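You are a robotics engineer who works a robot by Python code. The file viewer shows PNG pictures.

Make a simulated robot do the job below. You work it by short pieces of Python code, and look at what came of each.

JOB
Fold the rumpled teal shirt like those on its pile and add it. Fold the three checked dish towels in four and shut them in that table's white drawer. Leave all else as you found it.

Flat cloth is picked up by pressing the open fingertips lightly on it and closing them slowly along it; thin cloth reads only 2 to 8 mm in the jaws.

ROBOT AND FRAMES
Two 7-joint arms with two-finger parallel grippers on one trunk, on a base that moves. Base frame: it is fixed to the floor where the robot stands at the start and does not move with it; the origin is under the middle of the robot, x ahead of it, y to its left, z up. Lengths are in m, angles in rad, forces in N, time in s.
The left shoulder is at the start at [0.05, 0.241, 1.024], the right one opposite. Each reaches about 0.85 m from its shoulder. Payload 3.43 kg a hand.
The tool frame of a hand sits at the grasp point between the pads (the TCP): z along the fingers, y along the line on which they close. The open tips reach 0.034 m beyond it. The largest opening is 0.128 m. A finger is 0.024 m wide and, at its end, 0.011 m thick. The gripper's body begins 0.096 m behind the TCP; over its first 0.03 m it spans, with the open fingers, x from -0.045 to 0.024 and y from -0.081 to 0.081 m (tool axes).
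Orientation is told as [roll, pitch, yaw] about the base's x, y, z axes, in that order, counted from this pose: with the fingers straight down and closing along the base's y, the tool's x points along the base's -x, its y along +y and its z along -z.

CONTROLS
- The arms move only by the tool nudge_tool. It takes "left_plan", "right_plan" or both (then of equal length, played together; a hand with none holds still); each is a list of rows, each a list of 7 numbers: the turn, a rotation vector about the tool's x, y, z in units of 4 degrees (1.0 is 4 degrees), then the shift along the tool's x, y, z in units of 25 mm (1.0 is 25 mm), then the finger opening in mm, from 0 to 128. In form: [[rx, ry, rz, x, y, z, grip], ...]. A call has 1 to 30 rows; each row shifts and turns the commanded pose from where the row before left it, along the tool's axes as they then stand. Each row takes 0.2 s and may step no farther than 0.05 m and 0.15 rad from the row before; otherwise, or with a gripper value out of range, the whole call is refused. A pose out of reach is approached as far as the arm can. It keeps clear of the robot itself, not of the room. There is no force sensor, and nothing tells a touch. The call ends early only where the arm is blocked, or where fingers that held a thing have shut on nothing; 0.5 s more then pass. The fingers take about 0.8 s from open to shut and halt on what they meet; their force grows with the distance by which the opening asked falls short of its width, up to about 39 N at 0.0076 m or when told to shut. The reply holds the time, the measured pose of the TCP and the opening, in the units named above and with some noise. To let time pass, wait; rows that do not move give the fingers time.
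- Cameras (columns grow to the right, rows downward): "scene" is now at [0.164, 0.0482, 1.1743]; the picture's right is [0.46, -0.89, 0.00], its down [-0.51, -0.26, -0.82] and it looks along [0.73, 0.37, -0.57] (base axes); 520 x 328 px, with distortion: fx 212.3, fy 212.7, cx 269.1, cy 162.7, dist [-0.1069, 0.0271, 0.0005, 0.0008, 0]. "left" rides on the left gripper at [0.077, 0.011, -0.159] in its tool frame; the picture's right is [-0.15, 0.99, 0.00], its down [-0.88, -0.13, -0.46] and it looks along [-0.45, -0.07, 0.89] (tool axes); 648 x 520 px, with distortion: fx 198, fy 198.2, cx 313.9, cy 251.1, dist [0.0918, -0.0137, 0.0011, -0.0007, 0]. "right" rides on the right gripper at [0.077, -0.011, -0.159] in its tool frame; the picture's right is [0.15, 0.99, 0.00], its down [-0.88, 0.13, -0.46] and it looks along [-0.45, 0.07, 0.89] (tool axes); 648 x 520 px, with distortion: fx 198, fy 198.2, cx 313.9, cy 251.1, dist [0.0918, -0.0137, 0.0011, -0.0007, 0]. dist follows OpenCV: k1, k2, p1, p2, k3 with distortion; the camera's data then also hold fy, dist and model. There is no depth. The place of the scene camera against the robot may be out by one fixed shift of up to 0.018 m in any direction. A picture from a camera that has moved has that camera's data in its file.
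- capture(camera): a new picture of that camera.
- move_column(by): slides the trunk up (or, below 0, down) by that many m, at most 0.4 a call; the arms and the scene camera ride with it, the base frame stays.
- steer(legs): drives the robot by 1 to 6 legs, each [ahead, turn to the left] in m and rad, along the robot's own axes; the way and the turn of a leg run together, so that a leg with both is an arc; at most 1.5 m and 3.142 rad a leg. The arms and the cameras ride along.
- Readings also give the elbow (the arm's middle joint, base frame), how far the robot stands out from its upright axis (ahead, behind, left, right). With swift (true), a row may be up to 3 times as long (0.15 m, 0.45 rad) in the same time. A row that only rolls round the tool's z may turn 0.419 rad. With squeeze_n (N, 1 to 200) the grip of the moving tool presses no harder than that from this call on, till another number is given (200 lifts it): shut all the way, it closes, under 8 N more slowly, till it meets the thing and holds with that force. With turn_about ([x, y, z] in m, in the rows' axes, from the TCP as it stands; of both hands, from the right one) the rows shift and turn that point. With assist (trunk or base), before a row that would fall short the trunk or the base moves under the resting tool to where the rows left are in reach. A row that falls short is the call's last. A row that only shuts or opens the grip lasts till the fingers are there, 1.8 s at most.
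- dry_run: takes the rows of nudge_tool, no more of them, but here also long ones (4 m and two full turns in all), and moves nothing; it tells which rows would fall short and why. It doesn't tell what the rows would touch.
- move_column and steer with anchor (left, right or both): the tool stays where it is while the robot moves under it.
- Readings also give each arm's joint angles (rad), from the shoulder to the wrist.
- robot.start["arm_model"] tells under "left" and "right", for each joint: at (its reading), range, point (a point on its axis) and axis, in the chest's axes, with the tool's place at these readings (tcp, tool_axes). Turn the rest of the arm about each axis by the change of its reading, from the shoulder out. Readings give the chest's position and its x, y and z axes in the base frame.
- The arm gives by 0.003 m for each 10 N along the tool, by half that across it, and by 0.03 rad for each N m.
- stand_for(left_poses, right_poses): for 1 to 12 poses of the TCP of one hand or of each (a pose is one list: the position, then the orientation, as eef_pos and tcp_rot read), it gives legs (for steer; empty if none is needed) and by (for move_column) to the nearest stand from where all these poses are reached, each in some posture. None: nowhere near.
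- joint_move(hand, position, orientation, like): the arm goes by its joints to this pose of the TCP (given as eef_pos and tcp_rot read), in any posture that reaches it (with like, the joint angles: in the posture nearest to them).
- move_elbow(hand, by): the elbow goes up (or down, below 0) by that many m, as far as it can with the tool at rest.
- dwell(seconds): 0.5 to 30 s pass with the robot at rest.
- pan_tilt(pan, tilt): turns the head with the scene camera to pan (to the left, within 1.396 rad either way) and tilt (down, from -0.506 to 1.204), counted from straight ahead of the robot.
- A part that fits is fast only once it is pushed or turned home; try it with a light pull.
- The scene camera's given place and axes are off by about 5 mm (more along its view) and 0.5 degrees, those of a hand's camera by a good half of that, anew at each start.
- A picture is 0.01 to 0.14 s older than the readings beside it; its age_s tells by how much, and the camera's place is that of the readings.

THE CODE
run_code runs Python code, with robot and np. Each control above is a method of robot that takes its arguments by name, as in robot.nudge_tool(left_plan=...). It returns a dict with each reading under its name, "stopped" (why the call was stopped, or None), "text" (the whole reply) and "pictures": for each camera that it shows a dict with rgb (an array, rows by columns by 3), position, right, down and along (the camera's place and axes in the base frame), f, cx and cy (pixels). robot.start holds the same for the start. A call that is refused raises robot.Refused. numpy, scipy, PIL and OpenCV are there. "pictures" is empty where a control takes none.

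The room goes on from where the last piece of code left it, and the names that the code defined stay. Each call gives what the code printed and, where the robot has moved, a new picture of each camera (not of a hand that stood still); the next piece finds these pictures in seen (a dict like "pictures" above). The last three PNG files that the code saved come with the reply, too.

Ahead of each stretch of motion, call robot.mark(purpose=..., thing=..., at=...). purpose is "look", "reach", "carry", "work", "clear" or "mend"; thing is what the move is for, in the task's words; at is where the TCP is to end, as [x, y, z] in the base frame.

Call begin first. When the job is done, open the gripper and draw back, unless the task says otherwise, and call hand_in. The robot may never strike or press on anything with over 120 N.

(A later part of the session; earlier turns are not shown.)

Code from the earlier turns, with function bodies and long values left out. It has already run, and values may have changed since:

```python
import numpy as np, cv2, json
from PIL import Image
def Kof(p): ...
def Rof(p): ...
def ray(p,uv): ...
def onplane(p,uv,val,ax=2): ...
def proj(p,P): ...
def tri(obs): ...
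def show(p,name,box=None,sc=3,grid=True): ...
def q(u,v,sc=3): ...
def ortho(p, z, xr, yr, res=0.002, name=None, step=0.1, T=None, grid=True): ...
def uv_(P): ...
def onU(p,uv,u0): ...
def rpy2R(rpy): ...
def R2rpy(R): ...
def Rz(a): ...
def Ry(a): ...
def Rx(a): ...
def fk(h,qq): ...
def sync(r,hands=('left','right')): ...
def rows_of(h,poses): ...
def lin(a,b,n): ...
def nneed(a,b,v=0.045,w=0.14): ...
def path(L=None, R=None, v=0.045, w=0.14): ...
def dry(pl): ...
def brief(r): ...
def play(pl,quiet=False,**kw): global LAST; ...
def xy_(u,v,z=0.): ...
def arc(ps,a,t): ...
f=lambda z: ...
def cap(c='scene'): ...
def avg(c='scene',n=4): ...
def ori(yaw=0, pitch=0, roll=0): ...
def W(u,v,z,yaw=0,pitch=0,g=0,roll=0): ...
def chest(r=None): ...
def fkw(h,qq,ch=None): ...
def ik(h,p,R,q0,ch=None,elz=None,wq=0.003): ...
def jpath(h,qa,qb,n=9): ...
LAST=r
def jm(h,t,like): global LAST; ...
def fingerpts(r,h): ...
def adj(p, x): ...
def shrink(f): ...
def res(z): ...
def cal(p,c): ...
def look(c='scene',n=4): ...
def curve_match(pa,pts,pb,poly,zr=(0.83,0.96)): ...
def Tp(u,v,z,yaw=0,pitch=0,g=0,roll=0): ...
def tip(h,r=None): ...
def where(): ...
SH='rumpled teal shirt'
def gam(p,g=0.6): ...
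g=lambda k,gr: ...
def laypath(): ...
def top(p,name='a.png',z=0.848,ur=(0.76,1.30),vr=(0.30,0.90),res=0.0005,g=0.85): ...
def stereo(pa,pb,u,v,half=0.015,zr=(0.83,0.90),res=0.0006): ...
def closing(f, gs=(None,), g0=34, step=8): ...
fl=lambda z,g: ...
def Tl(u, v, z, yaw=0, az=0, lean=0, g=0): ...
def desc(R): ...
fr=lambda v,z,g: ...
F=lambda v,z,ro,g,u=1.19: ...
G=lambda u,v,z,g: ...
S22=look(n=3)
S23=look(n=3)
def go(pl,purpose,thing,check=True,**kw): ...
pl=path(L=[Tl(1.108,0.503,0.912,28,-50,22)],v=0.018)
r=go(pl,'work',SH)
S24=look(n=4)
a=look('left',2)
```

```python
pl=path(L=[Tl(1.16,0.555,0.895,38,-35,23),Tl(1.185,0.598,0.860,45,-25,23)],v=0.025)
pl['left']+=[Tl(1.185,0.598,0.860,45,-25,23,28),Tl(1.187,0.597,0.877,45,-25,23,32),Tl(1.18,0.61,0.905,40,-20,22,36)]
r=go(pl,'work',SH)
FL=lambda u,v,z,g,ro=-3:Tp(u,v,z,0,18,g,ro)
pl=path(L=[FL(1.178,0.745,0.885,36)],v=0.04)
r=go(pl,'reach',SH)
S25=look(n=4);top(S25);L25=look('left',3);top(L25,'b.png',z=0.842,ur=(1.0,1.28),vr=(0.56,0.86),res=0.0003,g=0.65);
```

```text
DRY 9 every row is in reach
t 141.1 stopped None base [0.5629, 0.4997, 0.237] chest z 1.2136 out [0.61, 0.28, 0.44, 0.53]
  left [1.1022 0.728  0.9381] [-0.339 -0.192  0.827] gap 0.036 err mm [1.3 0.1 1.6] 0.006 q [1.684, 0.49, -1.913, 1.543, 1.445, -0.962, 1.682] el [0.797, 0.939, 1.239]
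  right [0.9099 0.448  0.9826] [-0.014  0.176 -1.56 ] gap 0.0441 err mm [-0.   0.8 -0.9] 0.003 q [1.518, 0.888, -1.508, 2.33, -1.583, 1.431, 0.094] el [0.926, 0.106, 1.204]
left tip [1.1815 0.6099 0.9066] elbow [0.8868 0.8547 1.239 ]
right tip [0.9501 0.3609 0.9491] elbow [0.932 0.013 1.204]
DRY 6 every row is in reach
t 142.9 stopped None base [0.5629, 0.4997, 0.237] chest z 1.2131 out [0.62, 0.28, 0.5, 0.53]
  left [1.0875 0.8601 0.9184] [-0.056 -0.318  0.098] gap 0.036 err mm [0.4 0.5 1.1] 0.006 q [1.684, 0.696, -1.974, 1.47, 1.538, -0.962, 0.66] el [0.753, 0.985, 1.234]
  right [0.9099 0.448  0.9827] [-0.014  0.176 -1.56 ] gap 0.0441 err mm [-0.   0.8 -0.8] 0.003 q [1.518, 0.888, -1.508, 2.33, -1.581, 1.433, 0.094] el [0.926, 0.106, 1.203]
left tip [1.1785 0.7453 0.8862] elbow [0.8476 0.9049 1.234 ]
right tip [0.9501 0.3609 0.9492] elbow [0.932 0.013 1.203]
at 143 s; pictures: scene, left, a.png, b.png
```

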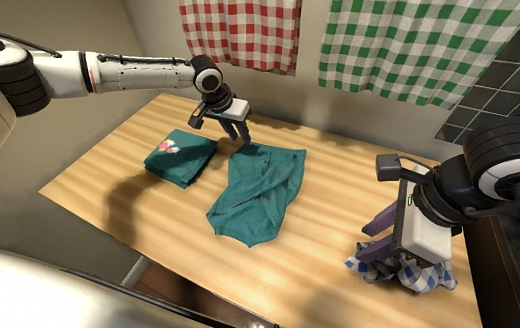

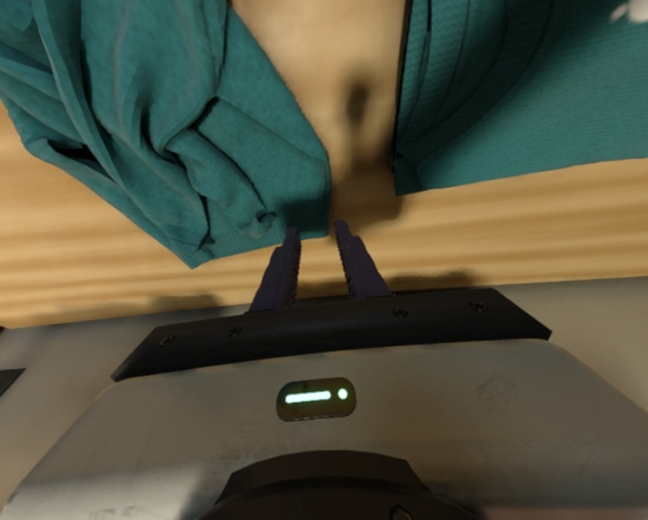

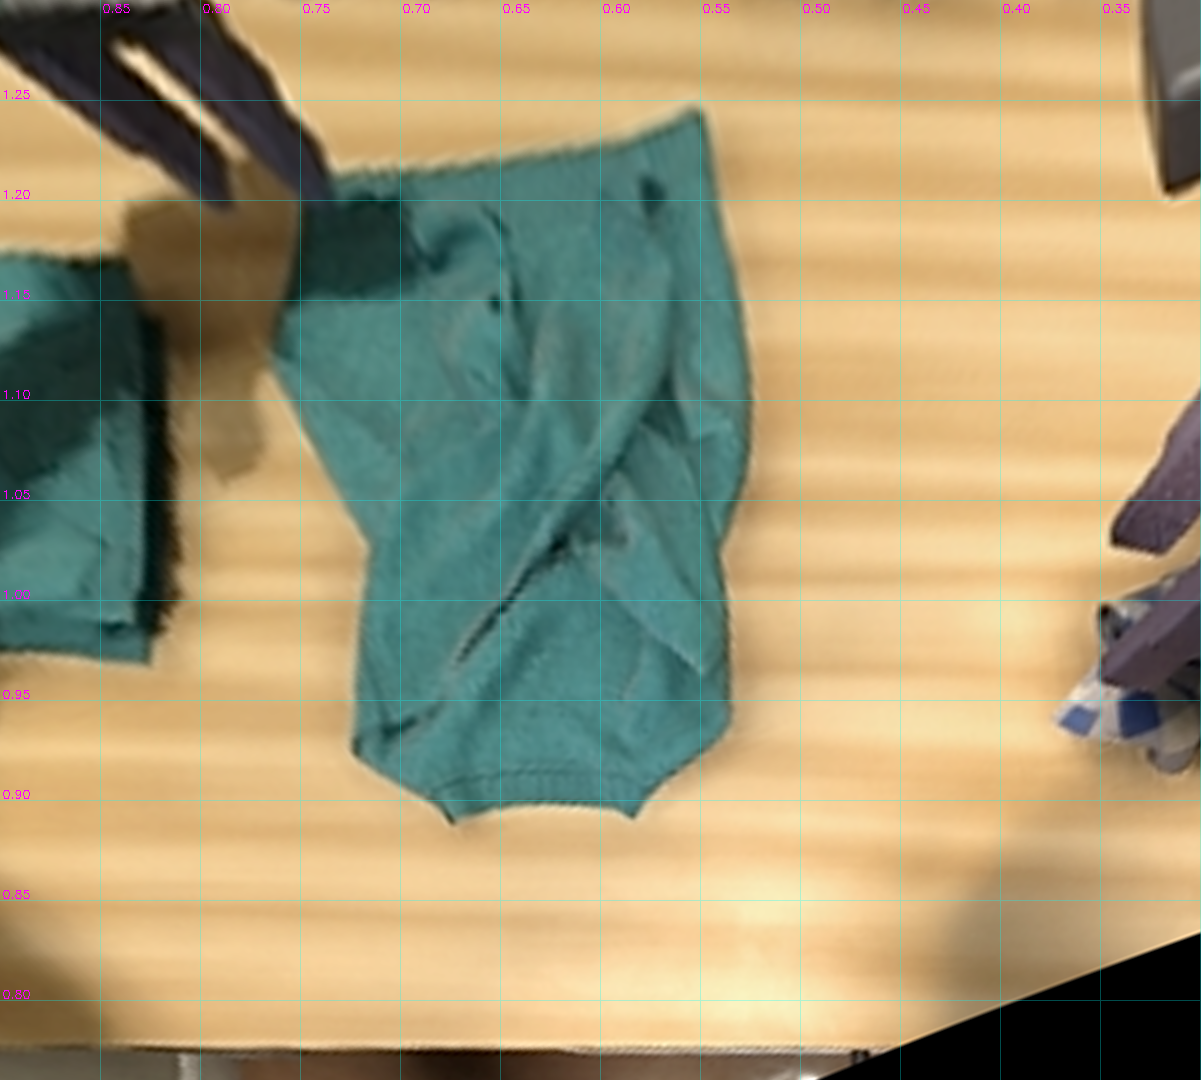

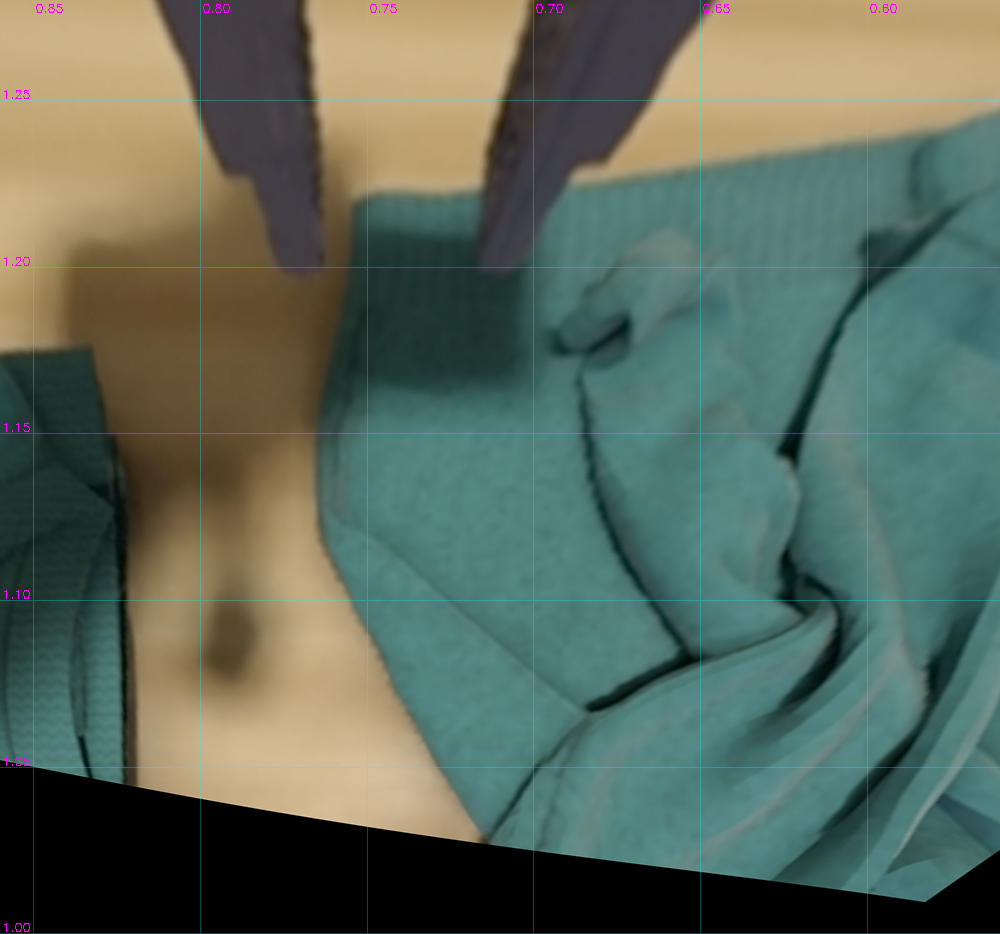

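```python
pl=path(L=[FL(1.168,0.760,0.858,36),FL(1.168,0.760,0.8432,36)],v=[0.025,0.012])
pl['left']+=closing(lambda f,g:FL(1.168,0.760-(36-max(g,5))/2000*0.9,0.8434,g),g0=36,step=7)
r=go(pl,'reach',SH)
assert r['left_finger_gap']>0.001
pl=path(L=[FL(1.168,0.737,0.866,0,0),FL(1.168,0.714,0.876,0,5),FL(1.168,0.692,0.864,0,10)],v=0.016,w=0.1)
r=go(pl,'work',SH)
S26=look(n=3);top(S26);a=look('left',3);top(a,'b.png',z=0.848,ur=(1.0,1.28),vr=(0.56,0.86),res=0.0003,g=0.65);
```

```text
DRY 9 every row is in reach
t 144.8 stopped None base [0.5629, 0.4997, 0.237] chest z 1.2131 out [0.61, 0.28, 0.5, 0.53]
  left [1.0784 0.8605 0.8774] [-0.056 -0.319  0.101] gap 0.002 err mm [1.3 0.8 1.7] 0.006 q [1.604, 0.702, -1.986, 1.477, 1.461, -0.895, 0.702] el [0.752, 0.987, 1.213]
  right [0.9098 0.4479 0.9826] [-0.014  0.176 -1.56 ] gap 0.0441 err mm [-0.1  0.7 -0.9] 0.003 q [1.518, 0.888, -1.508, 2.33, -1.583, 1.433, 0.094] el [0.926, 0.106, 1.203]
left tip [1.1696 0.7466 0.8452] elbow [0.8468 0.907  1.213 ]
right tip [0.95   0.3608 0.9491] elbow [0.932 0.013 1.203]
DRY 6 every row is in reach
t 146.5 stopped None base [0.563, 0.4997, 0.237] chest z 1.2135 out [0.6, 0.28, 0.43, 0.53]
  left [1.0844 0.7987 0.8975] [ 0.173 -0.319  0.096] gap 0.002 err mm [1.  0.5 1.7] 0.007 q [1.682, 0.449, -2.042, 1.511, 1.309, -1.117, 1.068] el [0.804, 0.93, 1.236]
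  right [0.9099 0.4481 0.9826] [-0.014  0.176 -1.559] gap 0.0441 err mm [-0.   0.9 -0.9] 0.003 q [1.518, 0.888, -1.51, 2.33, -1.583, 1.433, 0.094] el [0.926, 0.107, 1.204]
left tip [1.1692 0.6923 0.8657] elbow [0.8928 0.8451 1.236 ]
right tip [0.9501 0.361  0.9491] elbow [0.9321 0.014  1.204 ]
at 147 s; pictures: scene, left, a.png, b.png
```

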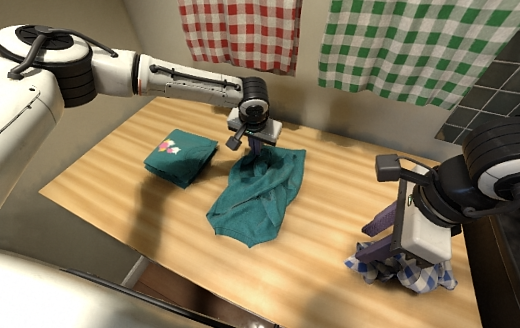

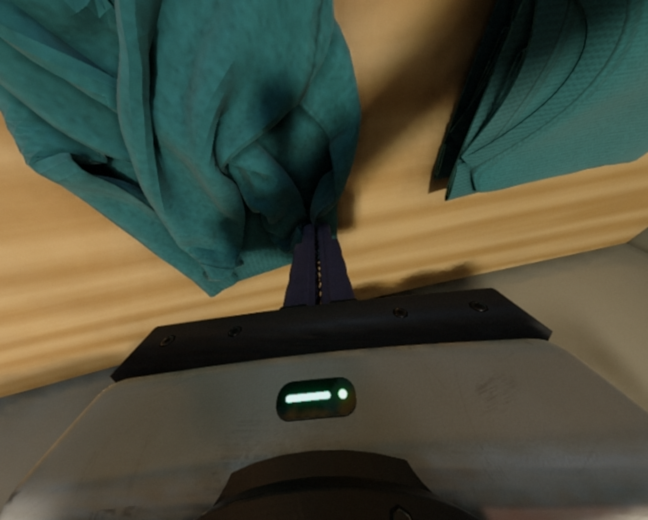

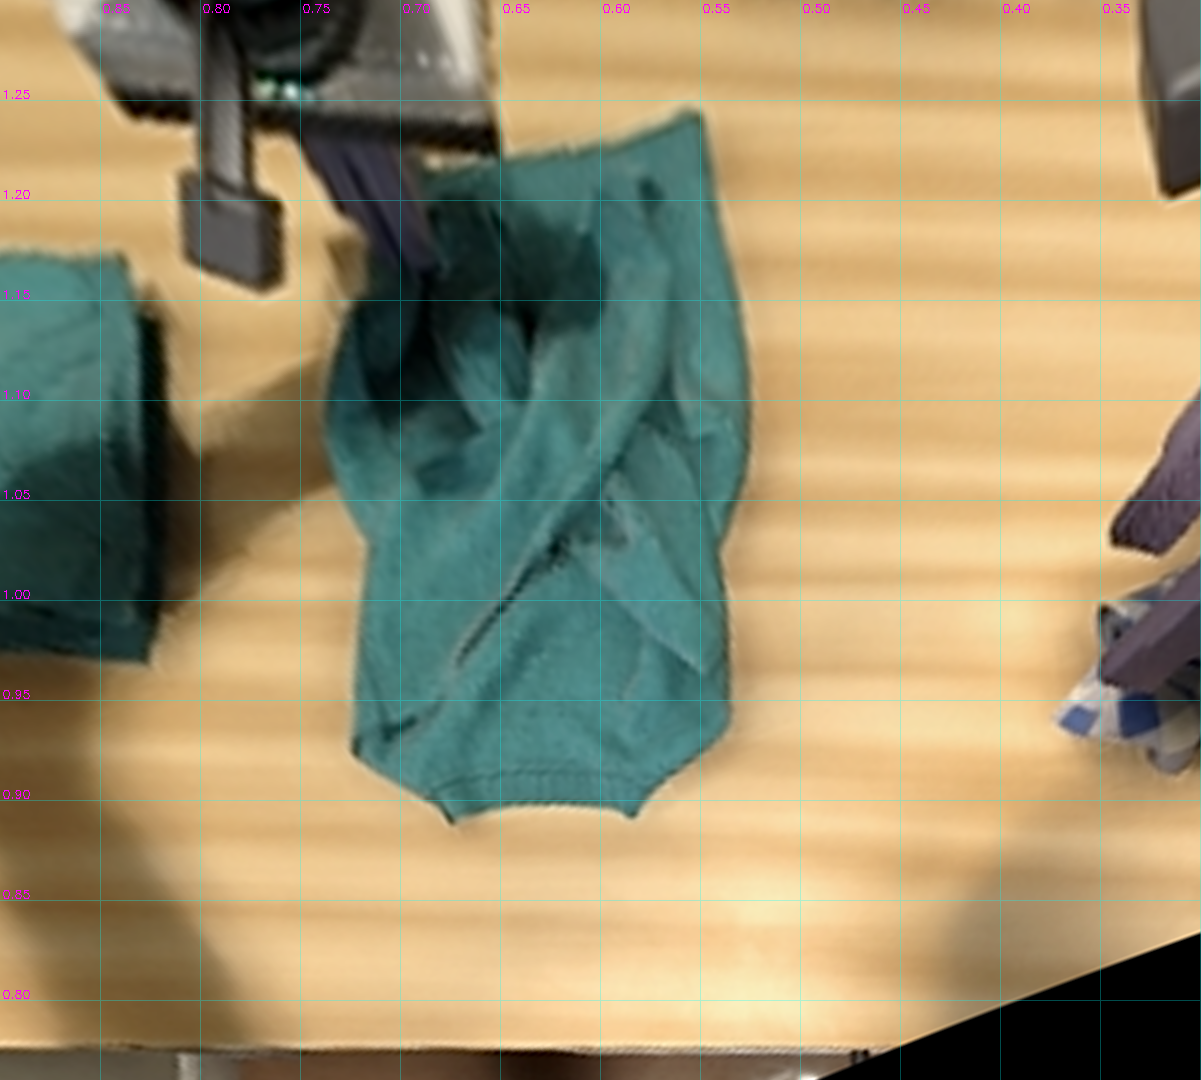

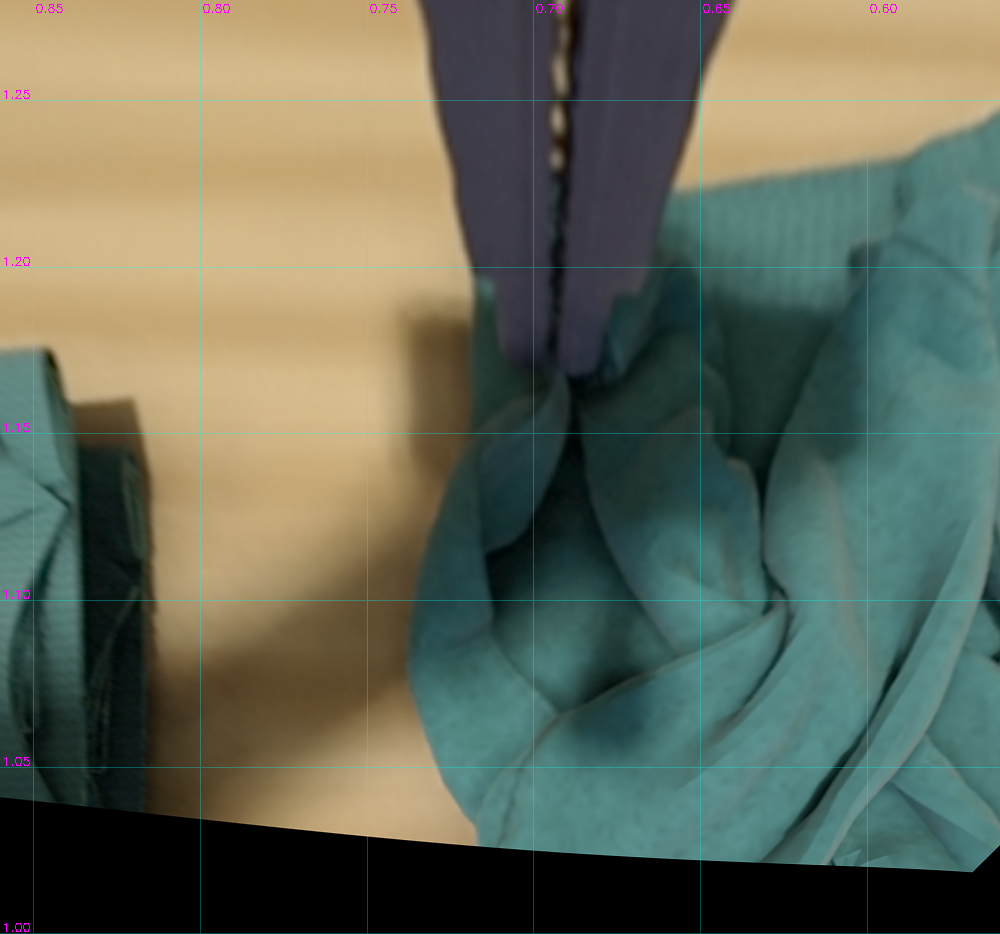

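```python
pl=path(L=[FL(1.180,0.678,0.862,0,10)],v=0.01)
r=go(pl,'work',SH)
S26=look(n=3);top(S26);a=look('left',3);top(a,'b.png',z=0.848,ur=(1.0,1.28),vr=(0.56,0.86),res=0.0003,g=0.65);
```

```text
DRY 2 every row is in reach
t 147.4 stopped None base [0.5629, 0.4997, 0.237] chest z 1.2142 out [0.61, 0.28, 0.41, 0.53]
  left [1.0974 0.7854 0.895 ] [ 0.173 -0.319  0.096] gap 0.002 err mm [ 0.7 -0.1  1.2] 0.007 q [1.672, 0.386, -2.046, 1.442, 1.333, -1.11, 1.058] el [0.816, 0.914, 1.235]
  right [0.9099 0.4479 0.9825] [-0.014  0.176 -1.56 ] gap 0.0441 err mm [-0.   0.7 -1. ] 0.003 q [1.517, 0.888, -1.51, 2.33, -1.587, 1.431, 0.094] el [0.926, 0.1059, 1.204]
left tip [1.1809 0.6777 0.8632] elbow [0.9032 0.828  1.235 ]
right tip [0.9501 0.3608 0.949 ] elbow [0.9319 0.0129 1.204 ]
at 147 s; pictures: scene, left, a.png, b.png
```

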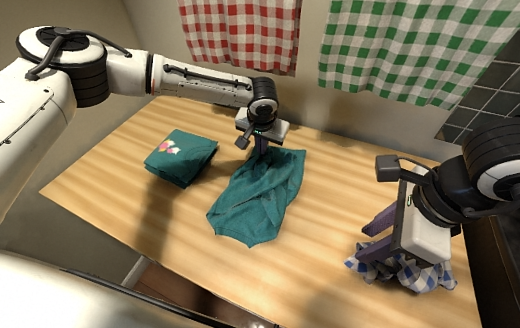

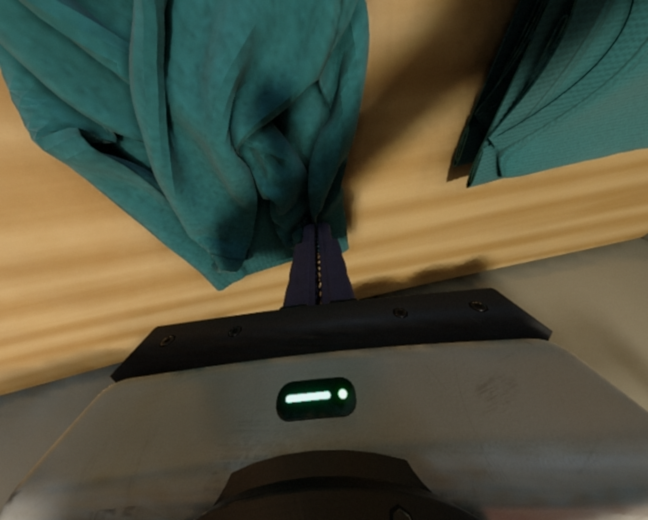

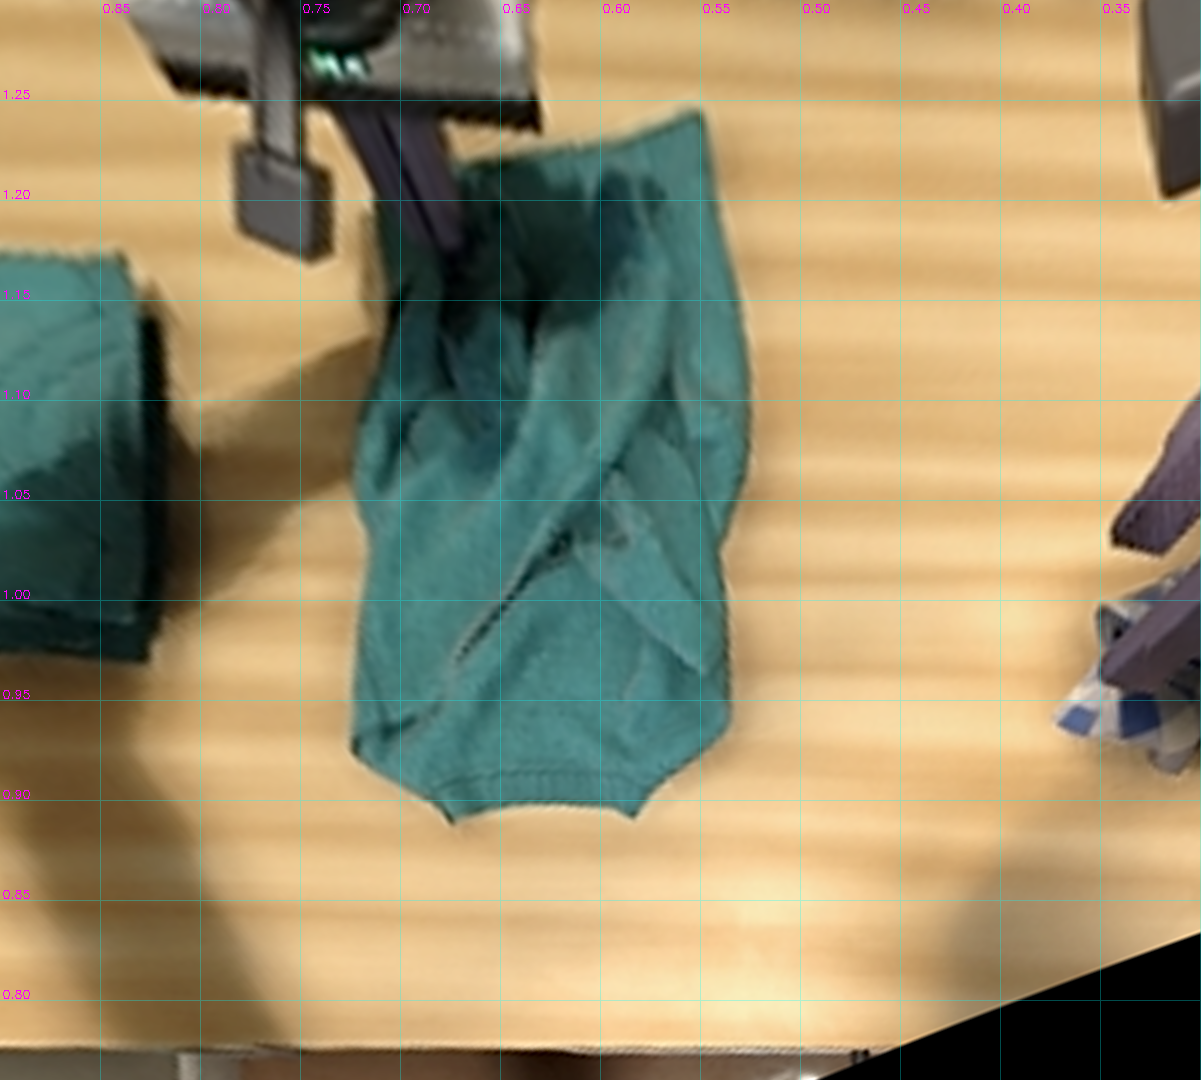

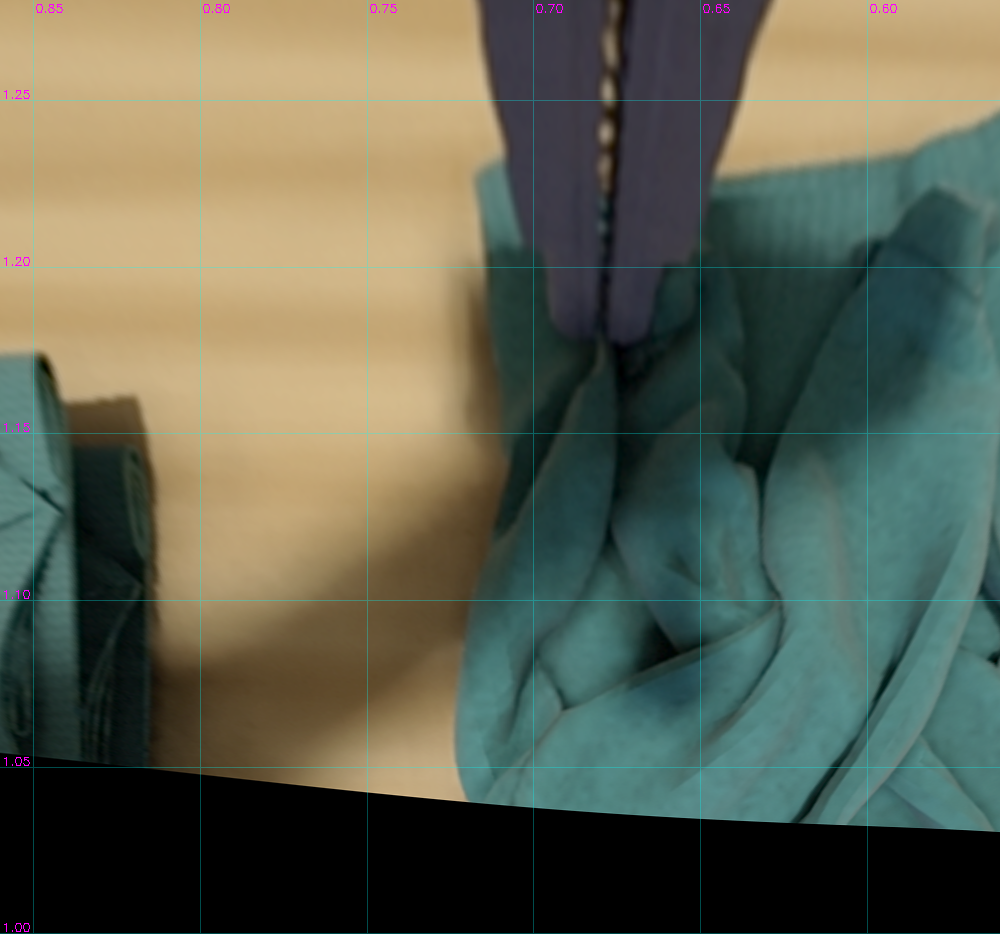

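```python
pl={'left':[FL(1.180,0.677,0.858,0,10),FL(1.180,0.672,0.858,14,8),FL(1.180,0.667,0.858,20,6),FL(1.180,0.664,0.860,20,4),FL(1.178,0.664,0.876,20,2),FL(1.17,0.668,0.895,24,0)]}
r=go(pl,'work',SH)
HL=lambda u,z,g,ro=0,v=0.698:Tp(u,v,z,-90,8,g,ro)
HR=lambda u,z,g,ro=0,v=0.562:Tp(u,v,z,-90,-13,g,ro)
pl=path(L=[Tp(1.05,0.70,0.925,-45,10,36,0),HL(0.918,0.885,38,3)],R=[Tl(0.94,0.45,0.93,-92,90,12,40),HR(0.922,0.885,38,3)])
r=go(pl,'reach',SH)
S27=look(n=3);top(S27);a=look('left',3);top(a,'b.png',z=0.845,ur=(0.84,1.28),vr=(0.48,0.86),res=0.0004,g=0.65);a=look('right',3);top(a,'c.png',z=0.845,ur=(0.84,1.28),vr=(0.48,0.86),res=0.0004,g=0.65);
```

```text
DRY 6 every row is in reach
t 149.5 stopped None base [0.5629, 0.4997, 0.237] chest z 1.2142 out [0.6, 0.28, 0.45, 0.53]
  left [1.0876 0.7803 0.9285] [ 0.003 -0.321  0.094] gap 0.0238 err mm [ 0.6 -0.1  1.2] 0.009 q [1.698, 0.534, -1.951, 1.548, 1.421, -1.058, 0.941] el [0.788, 0.95, 1.242]
  right [0.9099 0.4479 0.9826] [-0.014  0.176 -1.56 ] gap 0.0441 err mm [-0.   0.7 -0.9] 0.003 q [1.517, 0.888, -1.51, 2.33, -1.587, 1.431, 0.094] el [0.926, 0.1059, 1.204]
left tip [1.1708 0.6679 0.8962] elbow [0.8789 0.8666 1.242 ]
right tip [0.9501 0.3608 0.9491] elbow [0.9319 0.0129 1.204 ]
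DRY 12 every row is in reach
t 152.5 stopped None base [0.563, 0.4997, 0.237] chest z 1.2147 out [0.41, 0.28, 0.58, 0.33]
  left [0.8425 0.7909 0.9199] [ 0.058 -0.143 -1.476] gap 0.0368 err mm [1.  0.2 1.3] 0.008 q [1.765, 1.105, -2.03, 2.29, 1.471, -1.148, -0.538] el [0.641, 1.045, 1.236]
  right [0.8605 0.6444 0.9174] [ 0.056  0.225 -1.47 ] gap 0.0383 err mm [ 0.2  0.9 -0.7] 0.004 q [1.401, 0.18, -1.649, 1.976, -1.904, 1.349, 0.393] el [0.971, 0.315, 1.161]
left tip [0.9192 0.698  0.8863] elbow [0.7421 0.9758 1.236 ]
right tip [0.9224 0.5628 0.8843] elbow [0.9976 0.2165 1.161 ]
at 152 s; pictures: scene, right, left, a.png, b.png, c.png
```

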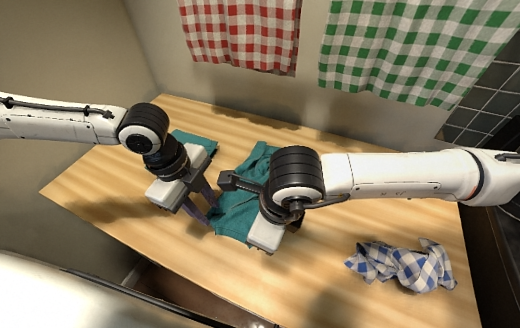

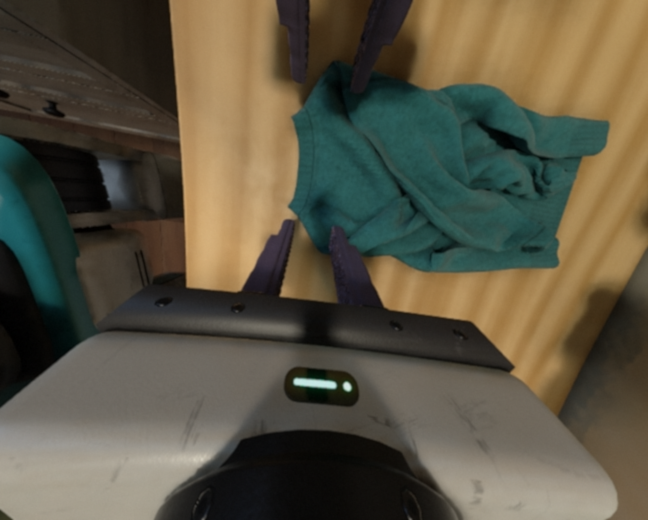

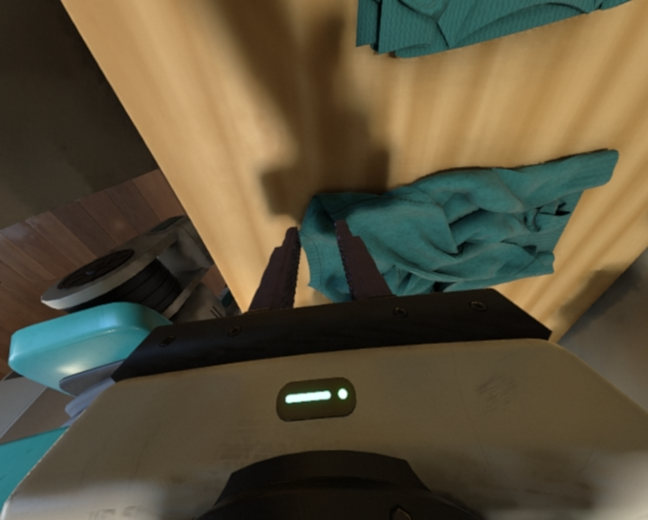

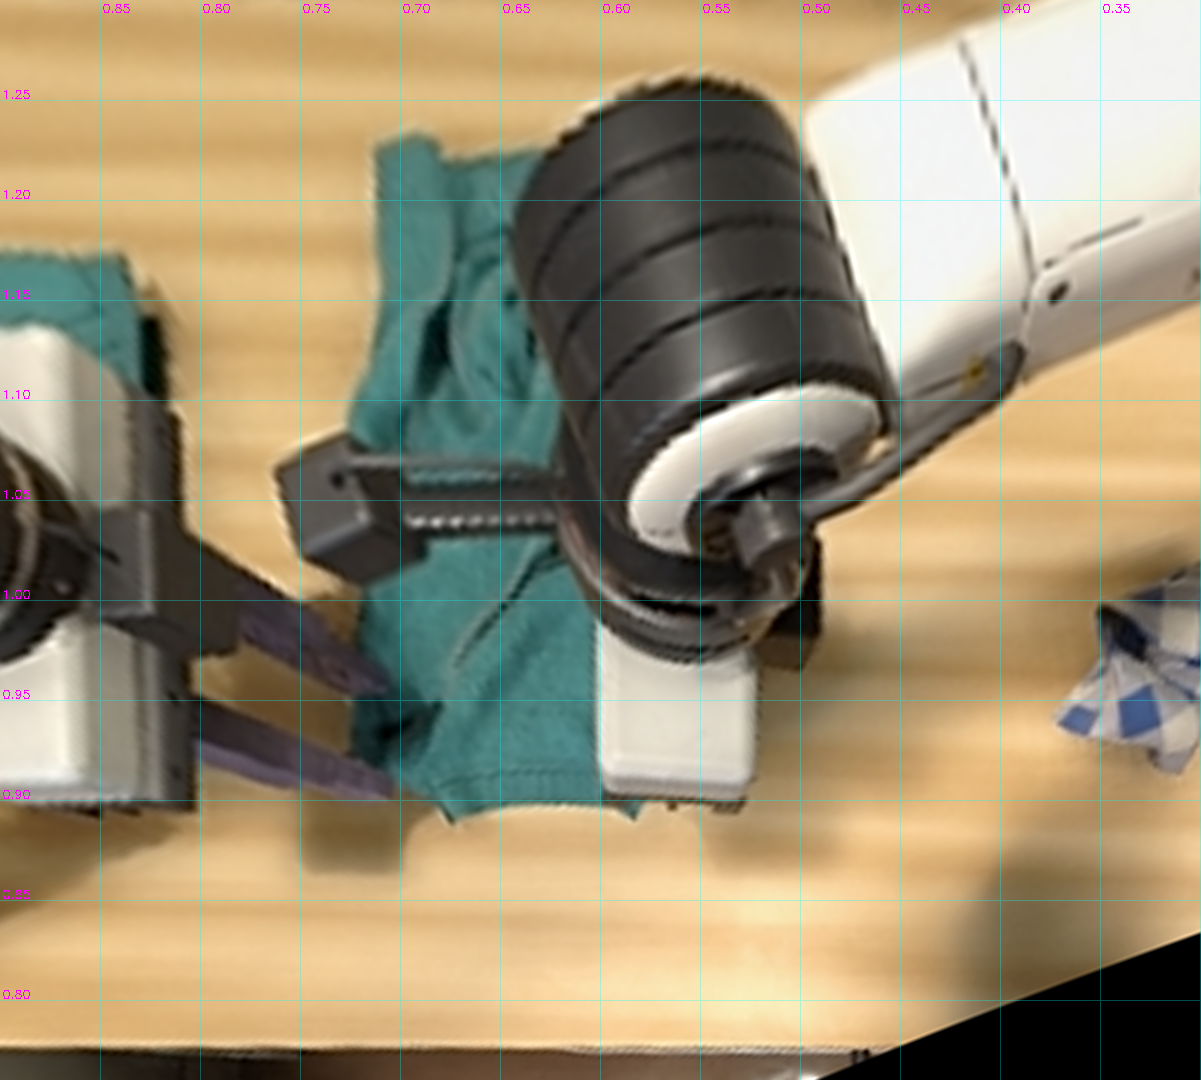

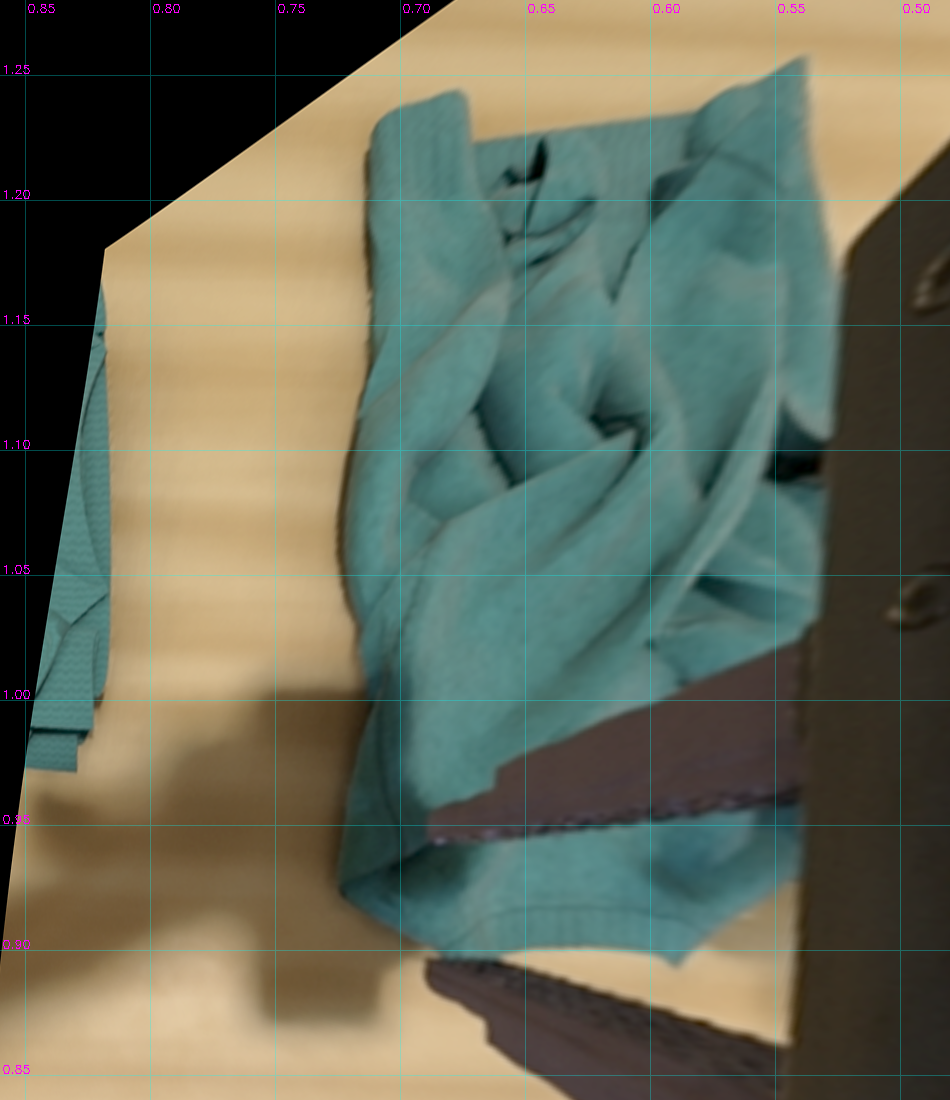

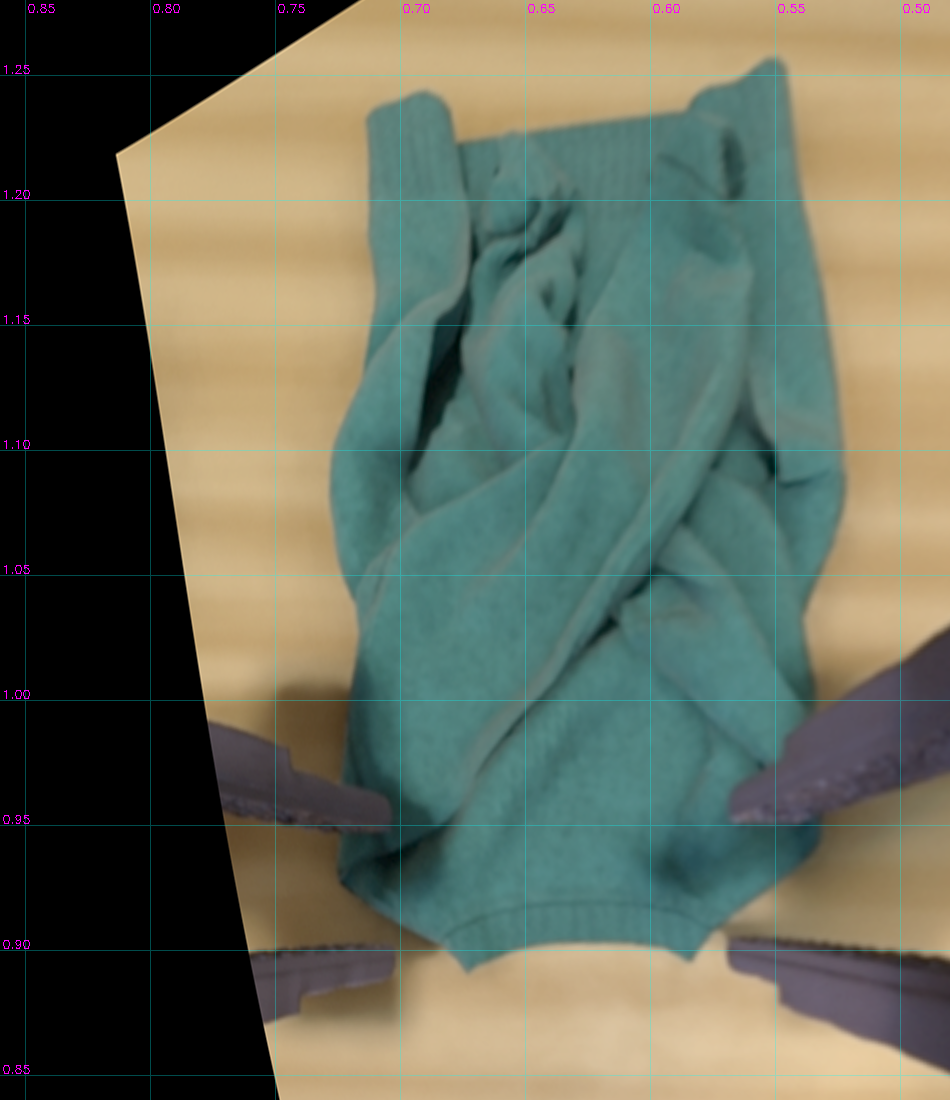

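```python
ps=look('scene',3)
show(ps,'s.png',None,2)
top(ps,'t.png',0.842,(0.75,1.39),(0.05,1.15),0.001,0.7)
```

```text
at 152 s; pictures: s.png, t.png
```

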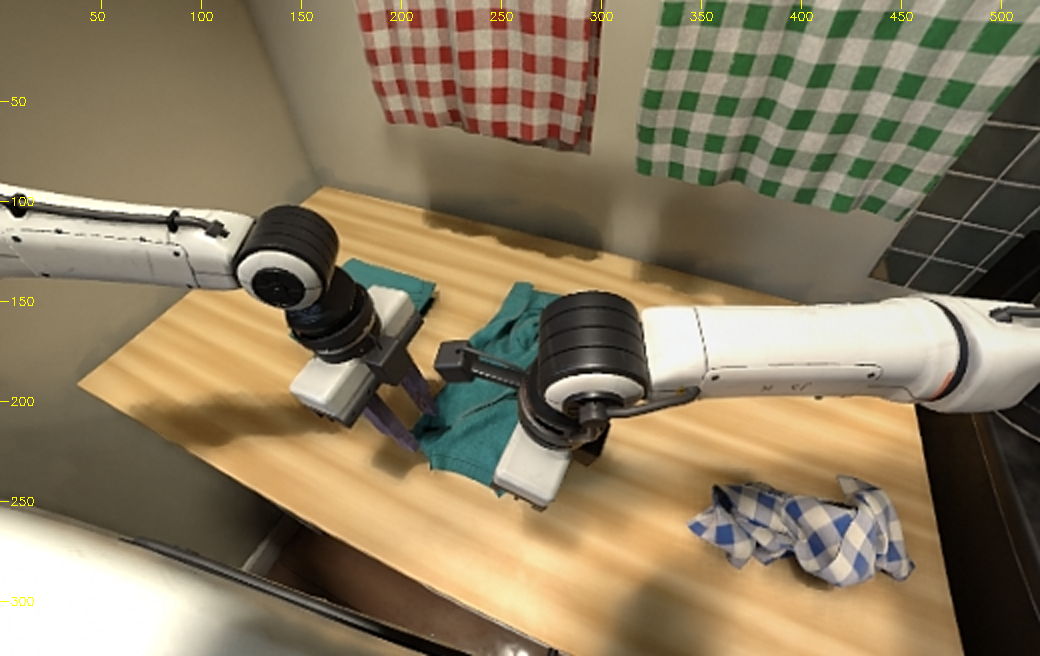

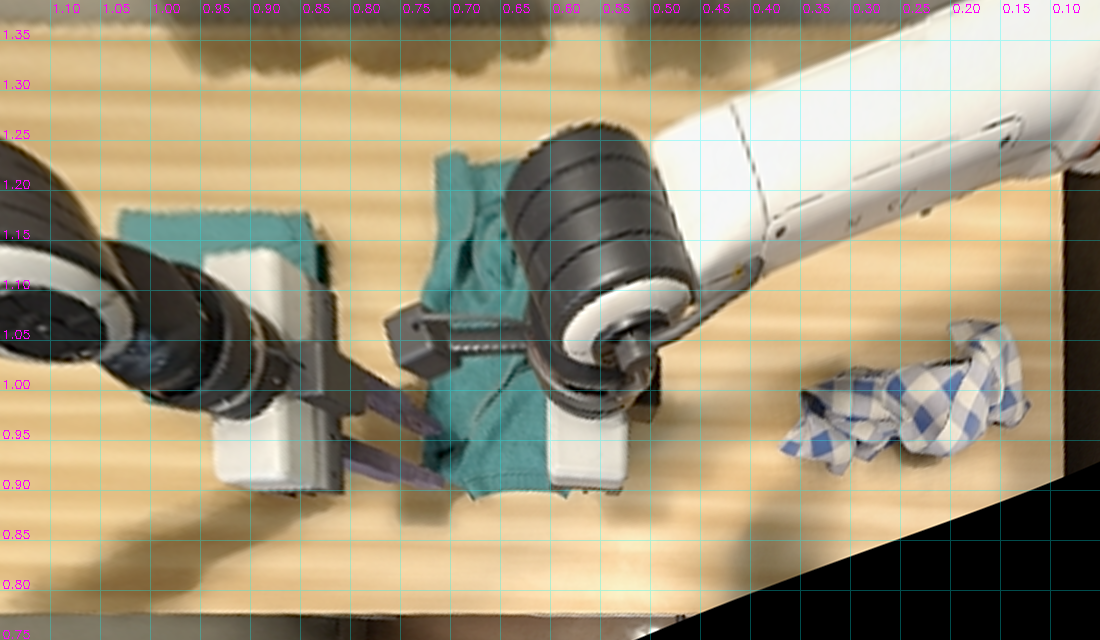

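```python
pl_=look('left',3);pr_=look('right',3)
a=top(pl_,'a.png',0.843,(0.82,1.28),(0.45,0.80),0.0005,0.7)
b=top(pr_,'b.png',0.843,(0.82,1.28),(0.45,0.80),0.0005,0.7)
Image.fromarray(np.hstack([gam(pl_,0.7)['rgb'],gam(pr_,0.7)['rgb']])).save('c.png')
brief(LAST);where()
```

```text
t 152.5 stopped None base [0.563, 0.4997, 0.237] chest z 1.2147 out [0.41, 0.28, 0.58, 0.33]
  left [0.8425 0.7909 0.9199] [ 0.058 -0.143 -1.476] gap 0.0368 err mm [1.  0.2 1.3] 0.008 q [1.765, 1.105, -2.03, 2.29, 1.471, -1.148, -0.538] el [0.641, 1.045, 1.236]
  right [0.8605 0.6444 0.9174] [ 0.056  0.225 -1.47 ] gap 0.0383 err mm [ 0.2  0.9 -0.7] 0.004 q [1.401, 0.18, -1.649, 1.976, -1.904, 1.349, 0.393] el [0.971, 0.315, 1.161]
left tip [0.9192 0.698  0.8863] elbow [0.7421 0.9758 1.236 ]
right tip [0.9224 0.5628 0.8843] elbow [0.9976 0.2165 1.161 ]
at 152 s; pictures: a.png, b.png, c.png
```

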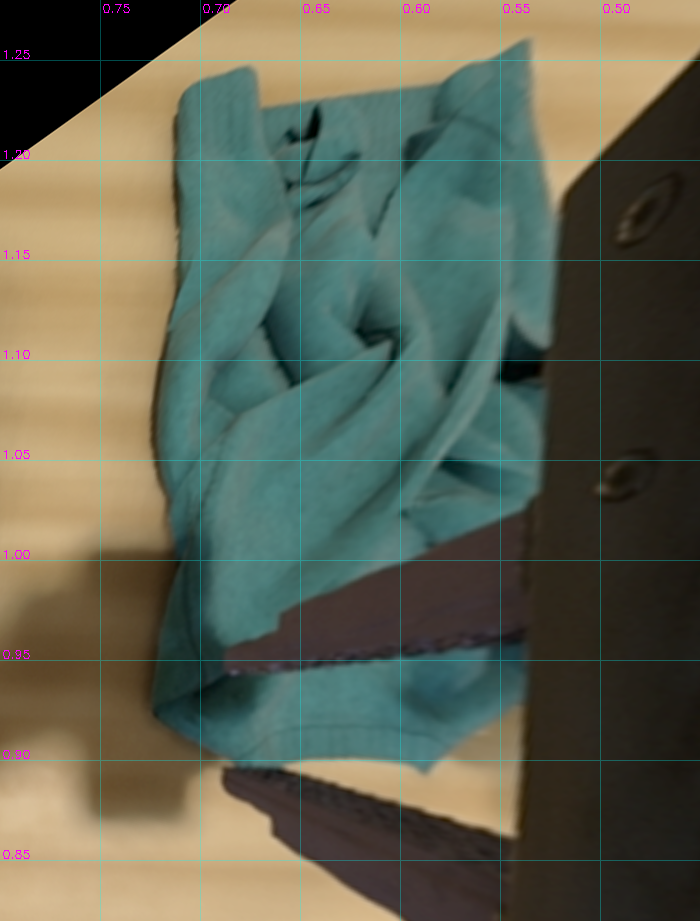

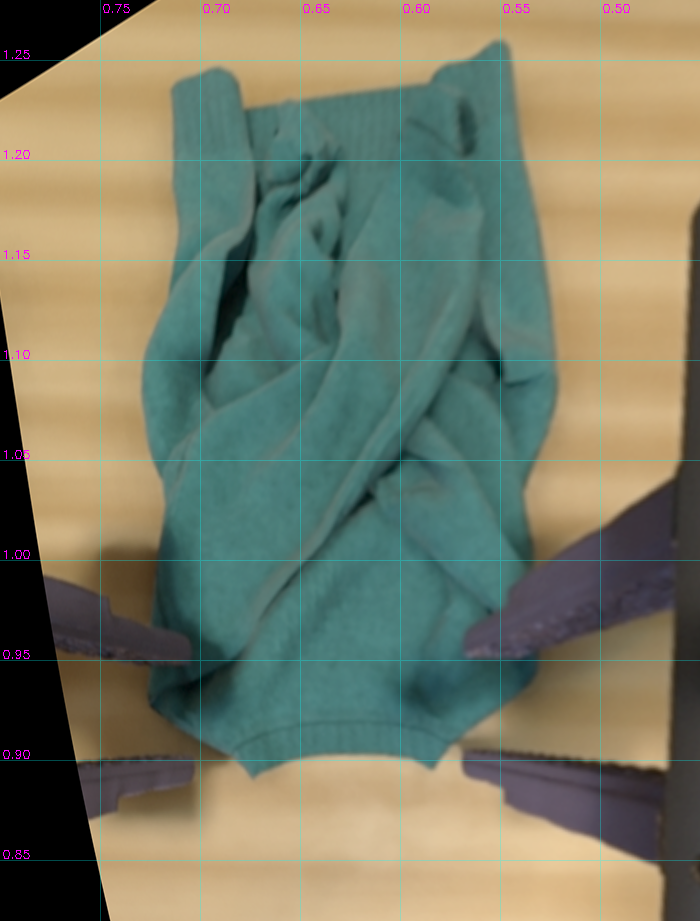

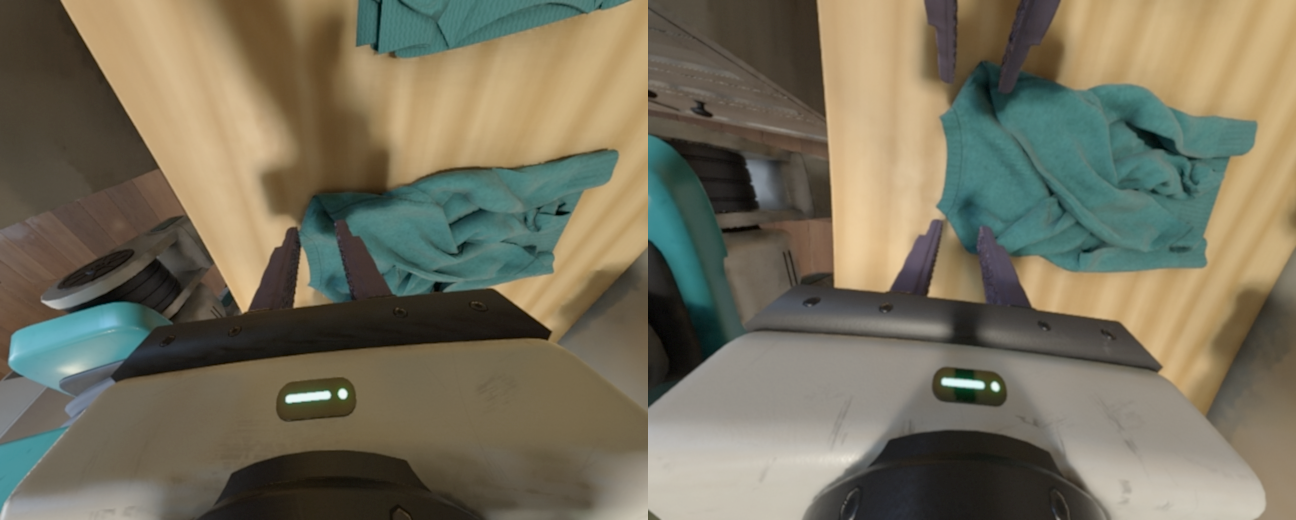

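```python
zl,zr=0.8425,0.8430
L=[HL(0.918,0.855,38,3),HL(0.918,zl,38,3)]+closing(lambda f,g:HL(0.918+0.004*f,zl,g,3),g0=38,step=8)
R=[HR(0.922,0.855,38,3),HR(0.922,zr,38,3)]+closing(lambda f,g:HR(0.922+0.004*f,zr,g,3),g0=38,step=8)
pl=path(L=L,R=R)
r=go(pl,'reach',SH)
pl_=look('left',2);pr_=look('right',2)
b=top(pr_,'b.png',0.843,(0.82,1.28),(0.45,0.80),0.0005,0.7)
```

```text
DRY 7 every row is in reach
t 154.0 stopped None base [0.5629, 0.4997, 0.237] chest z 1.2148 out [0.41, 0.28, 0.57, 0.34]
  left [0.8471 0.7909 0.8788] [ 0.063 -0.138 -1.471] gap 0.0032 err mm [ 1.6 -0.2  2.7] 0.011 q [1.688, 1.054, -2.1, 2.234, 1.356, -1.049, -0.501] el [0.656, 1.041, 1.224]
  right [0.8642 0.6455 0.8776] [ 0.061  0.234 -1.466] gap 0.0043 err mm [-0.1  1.6  1.5] 0.011 q [1.333, 0.185, -1.717, 1.932, -1.998, 1.281, 0.374] el [0.967, 0.313, 1.14]
left tip [0.924  0.6977 0.8452] elbow [0.7566 0.9703 1.224 ]
right tip [0.9264 0.5639 0.8446] elbow [0.9934 0.2149 1.14  ]
at 154 s; pictures: scene, right, left, b.png
```

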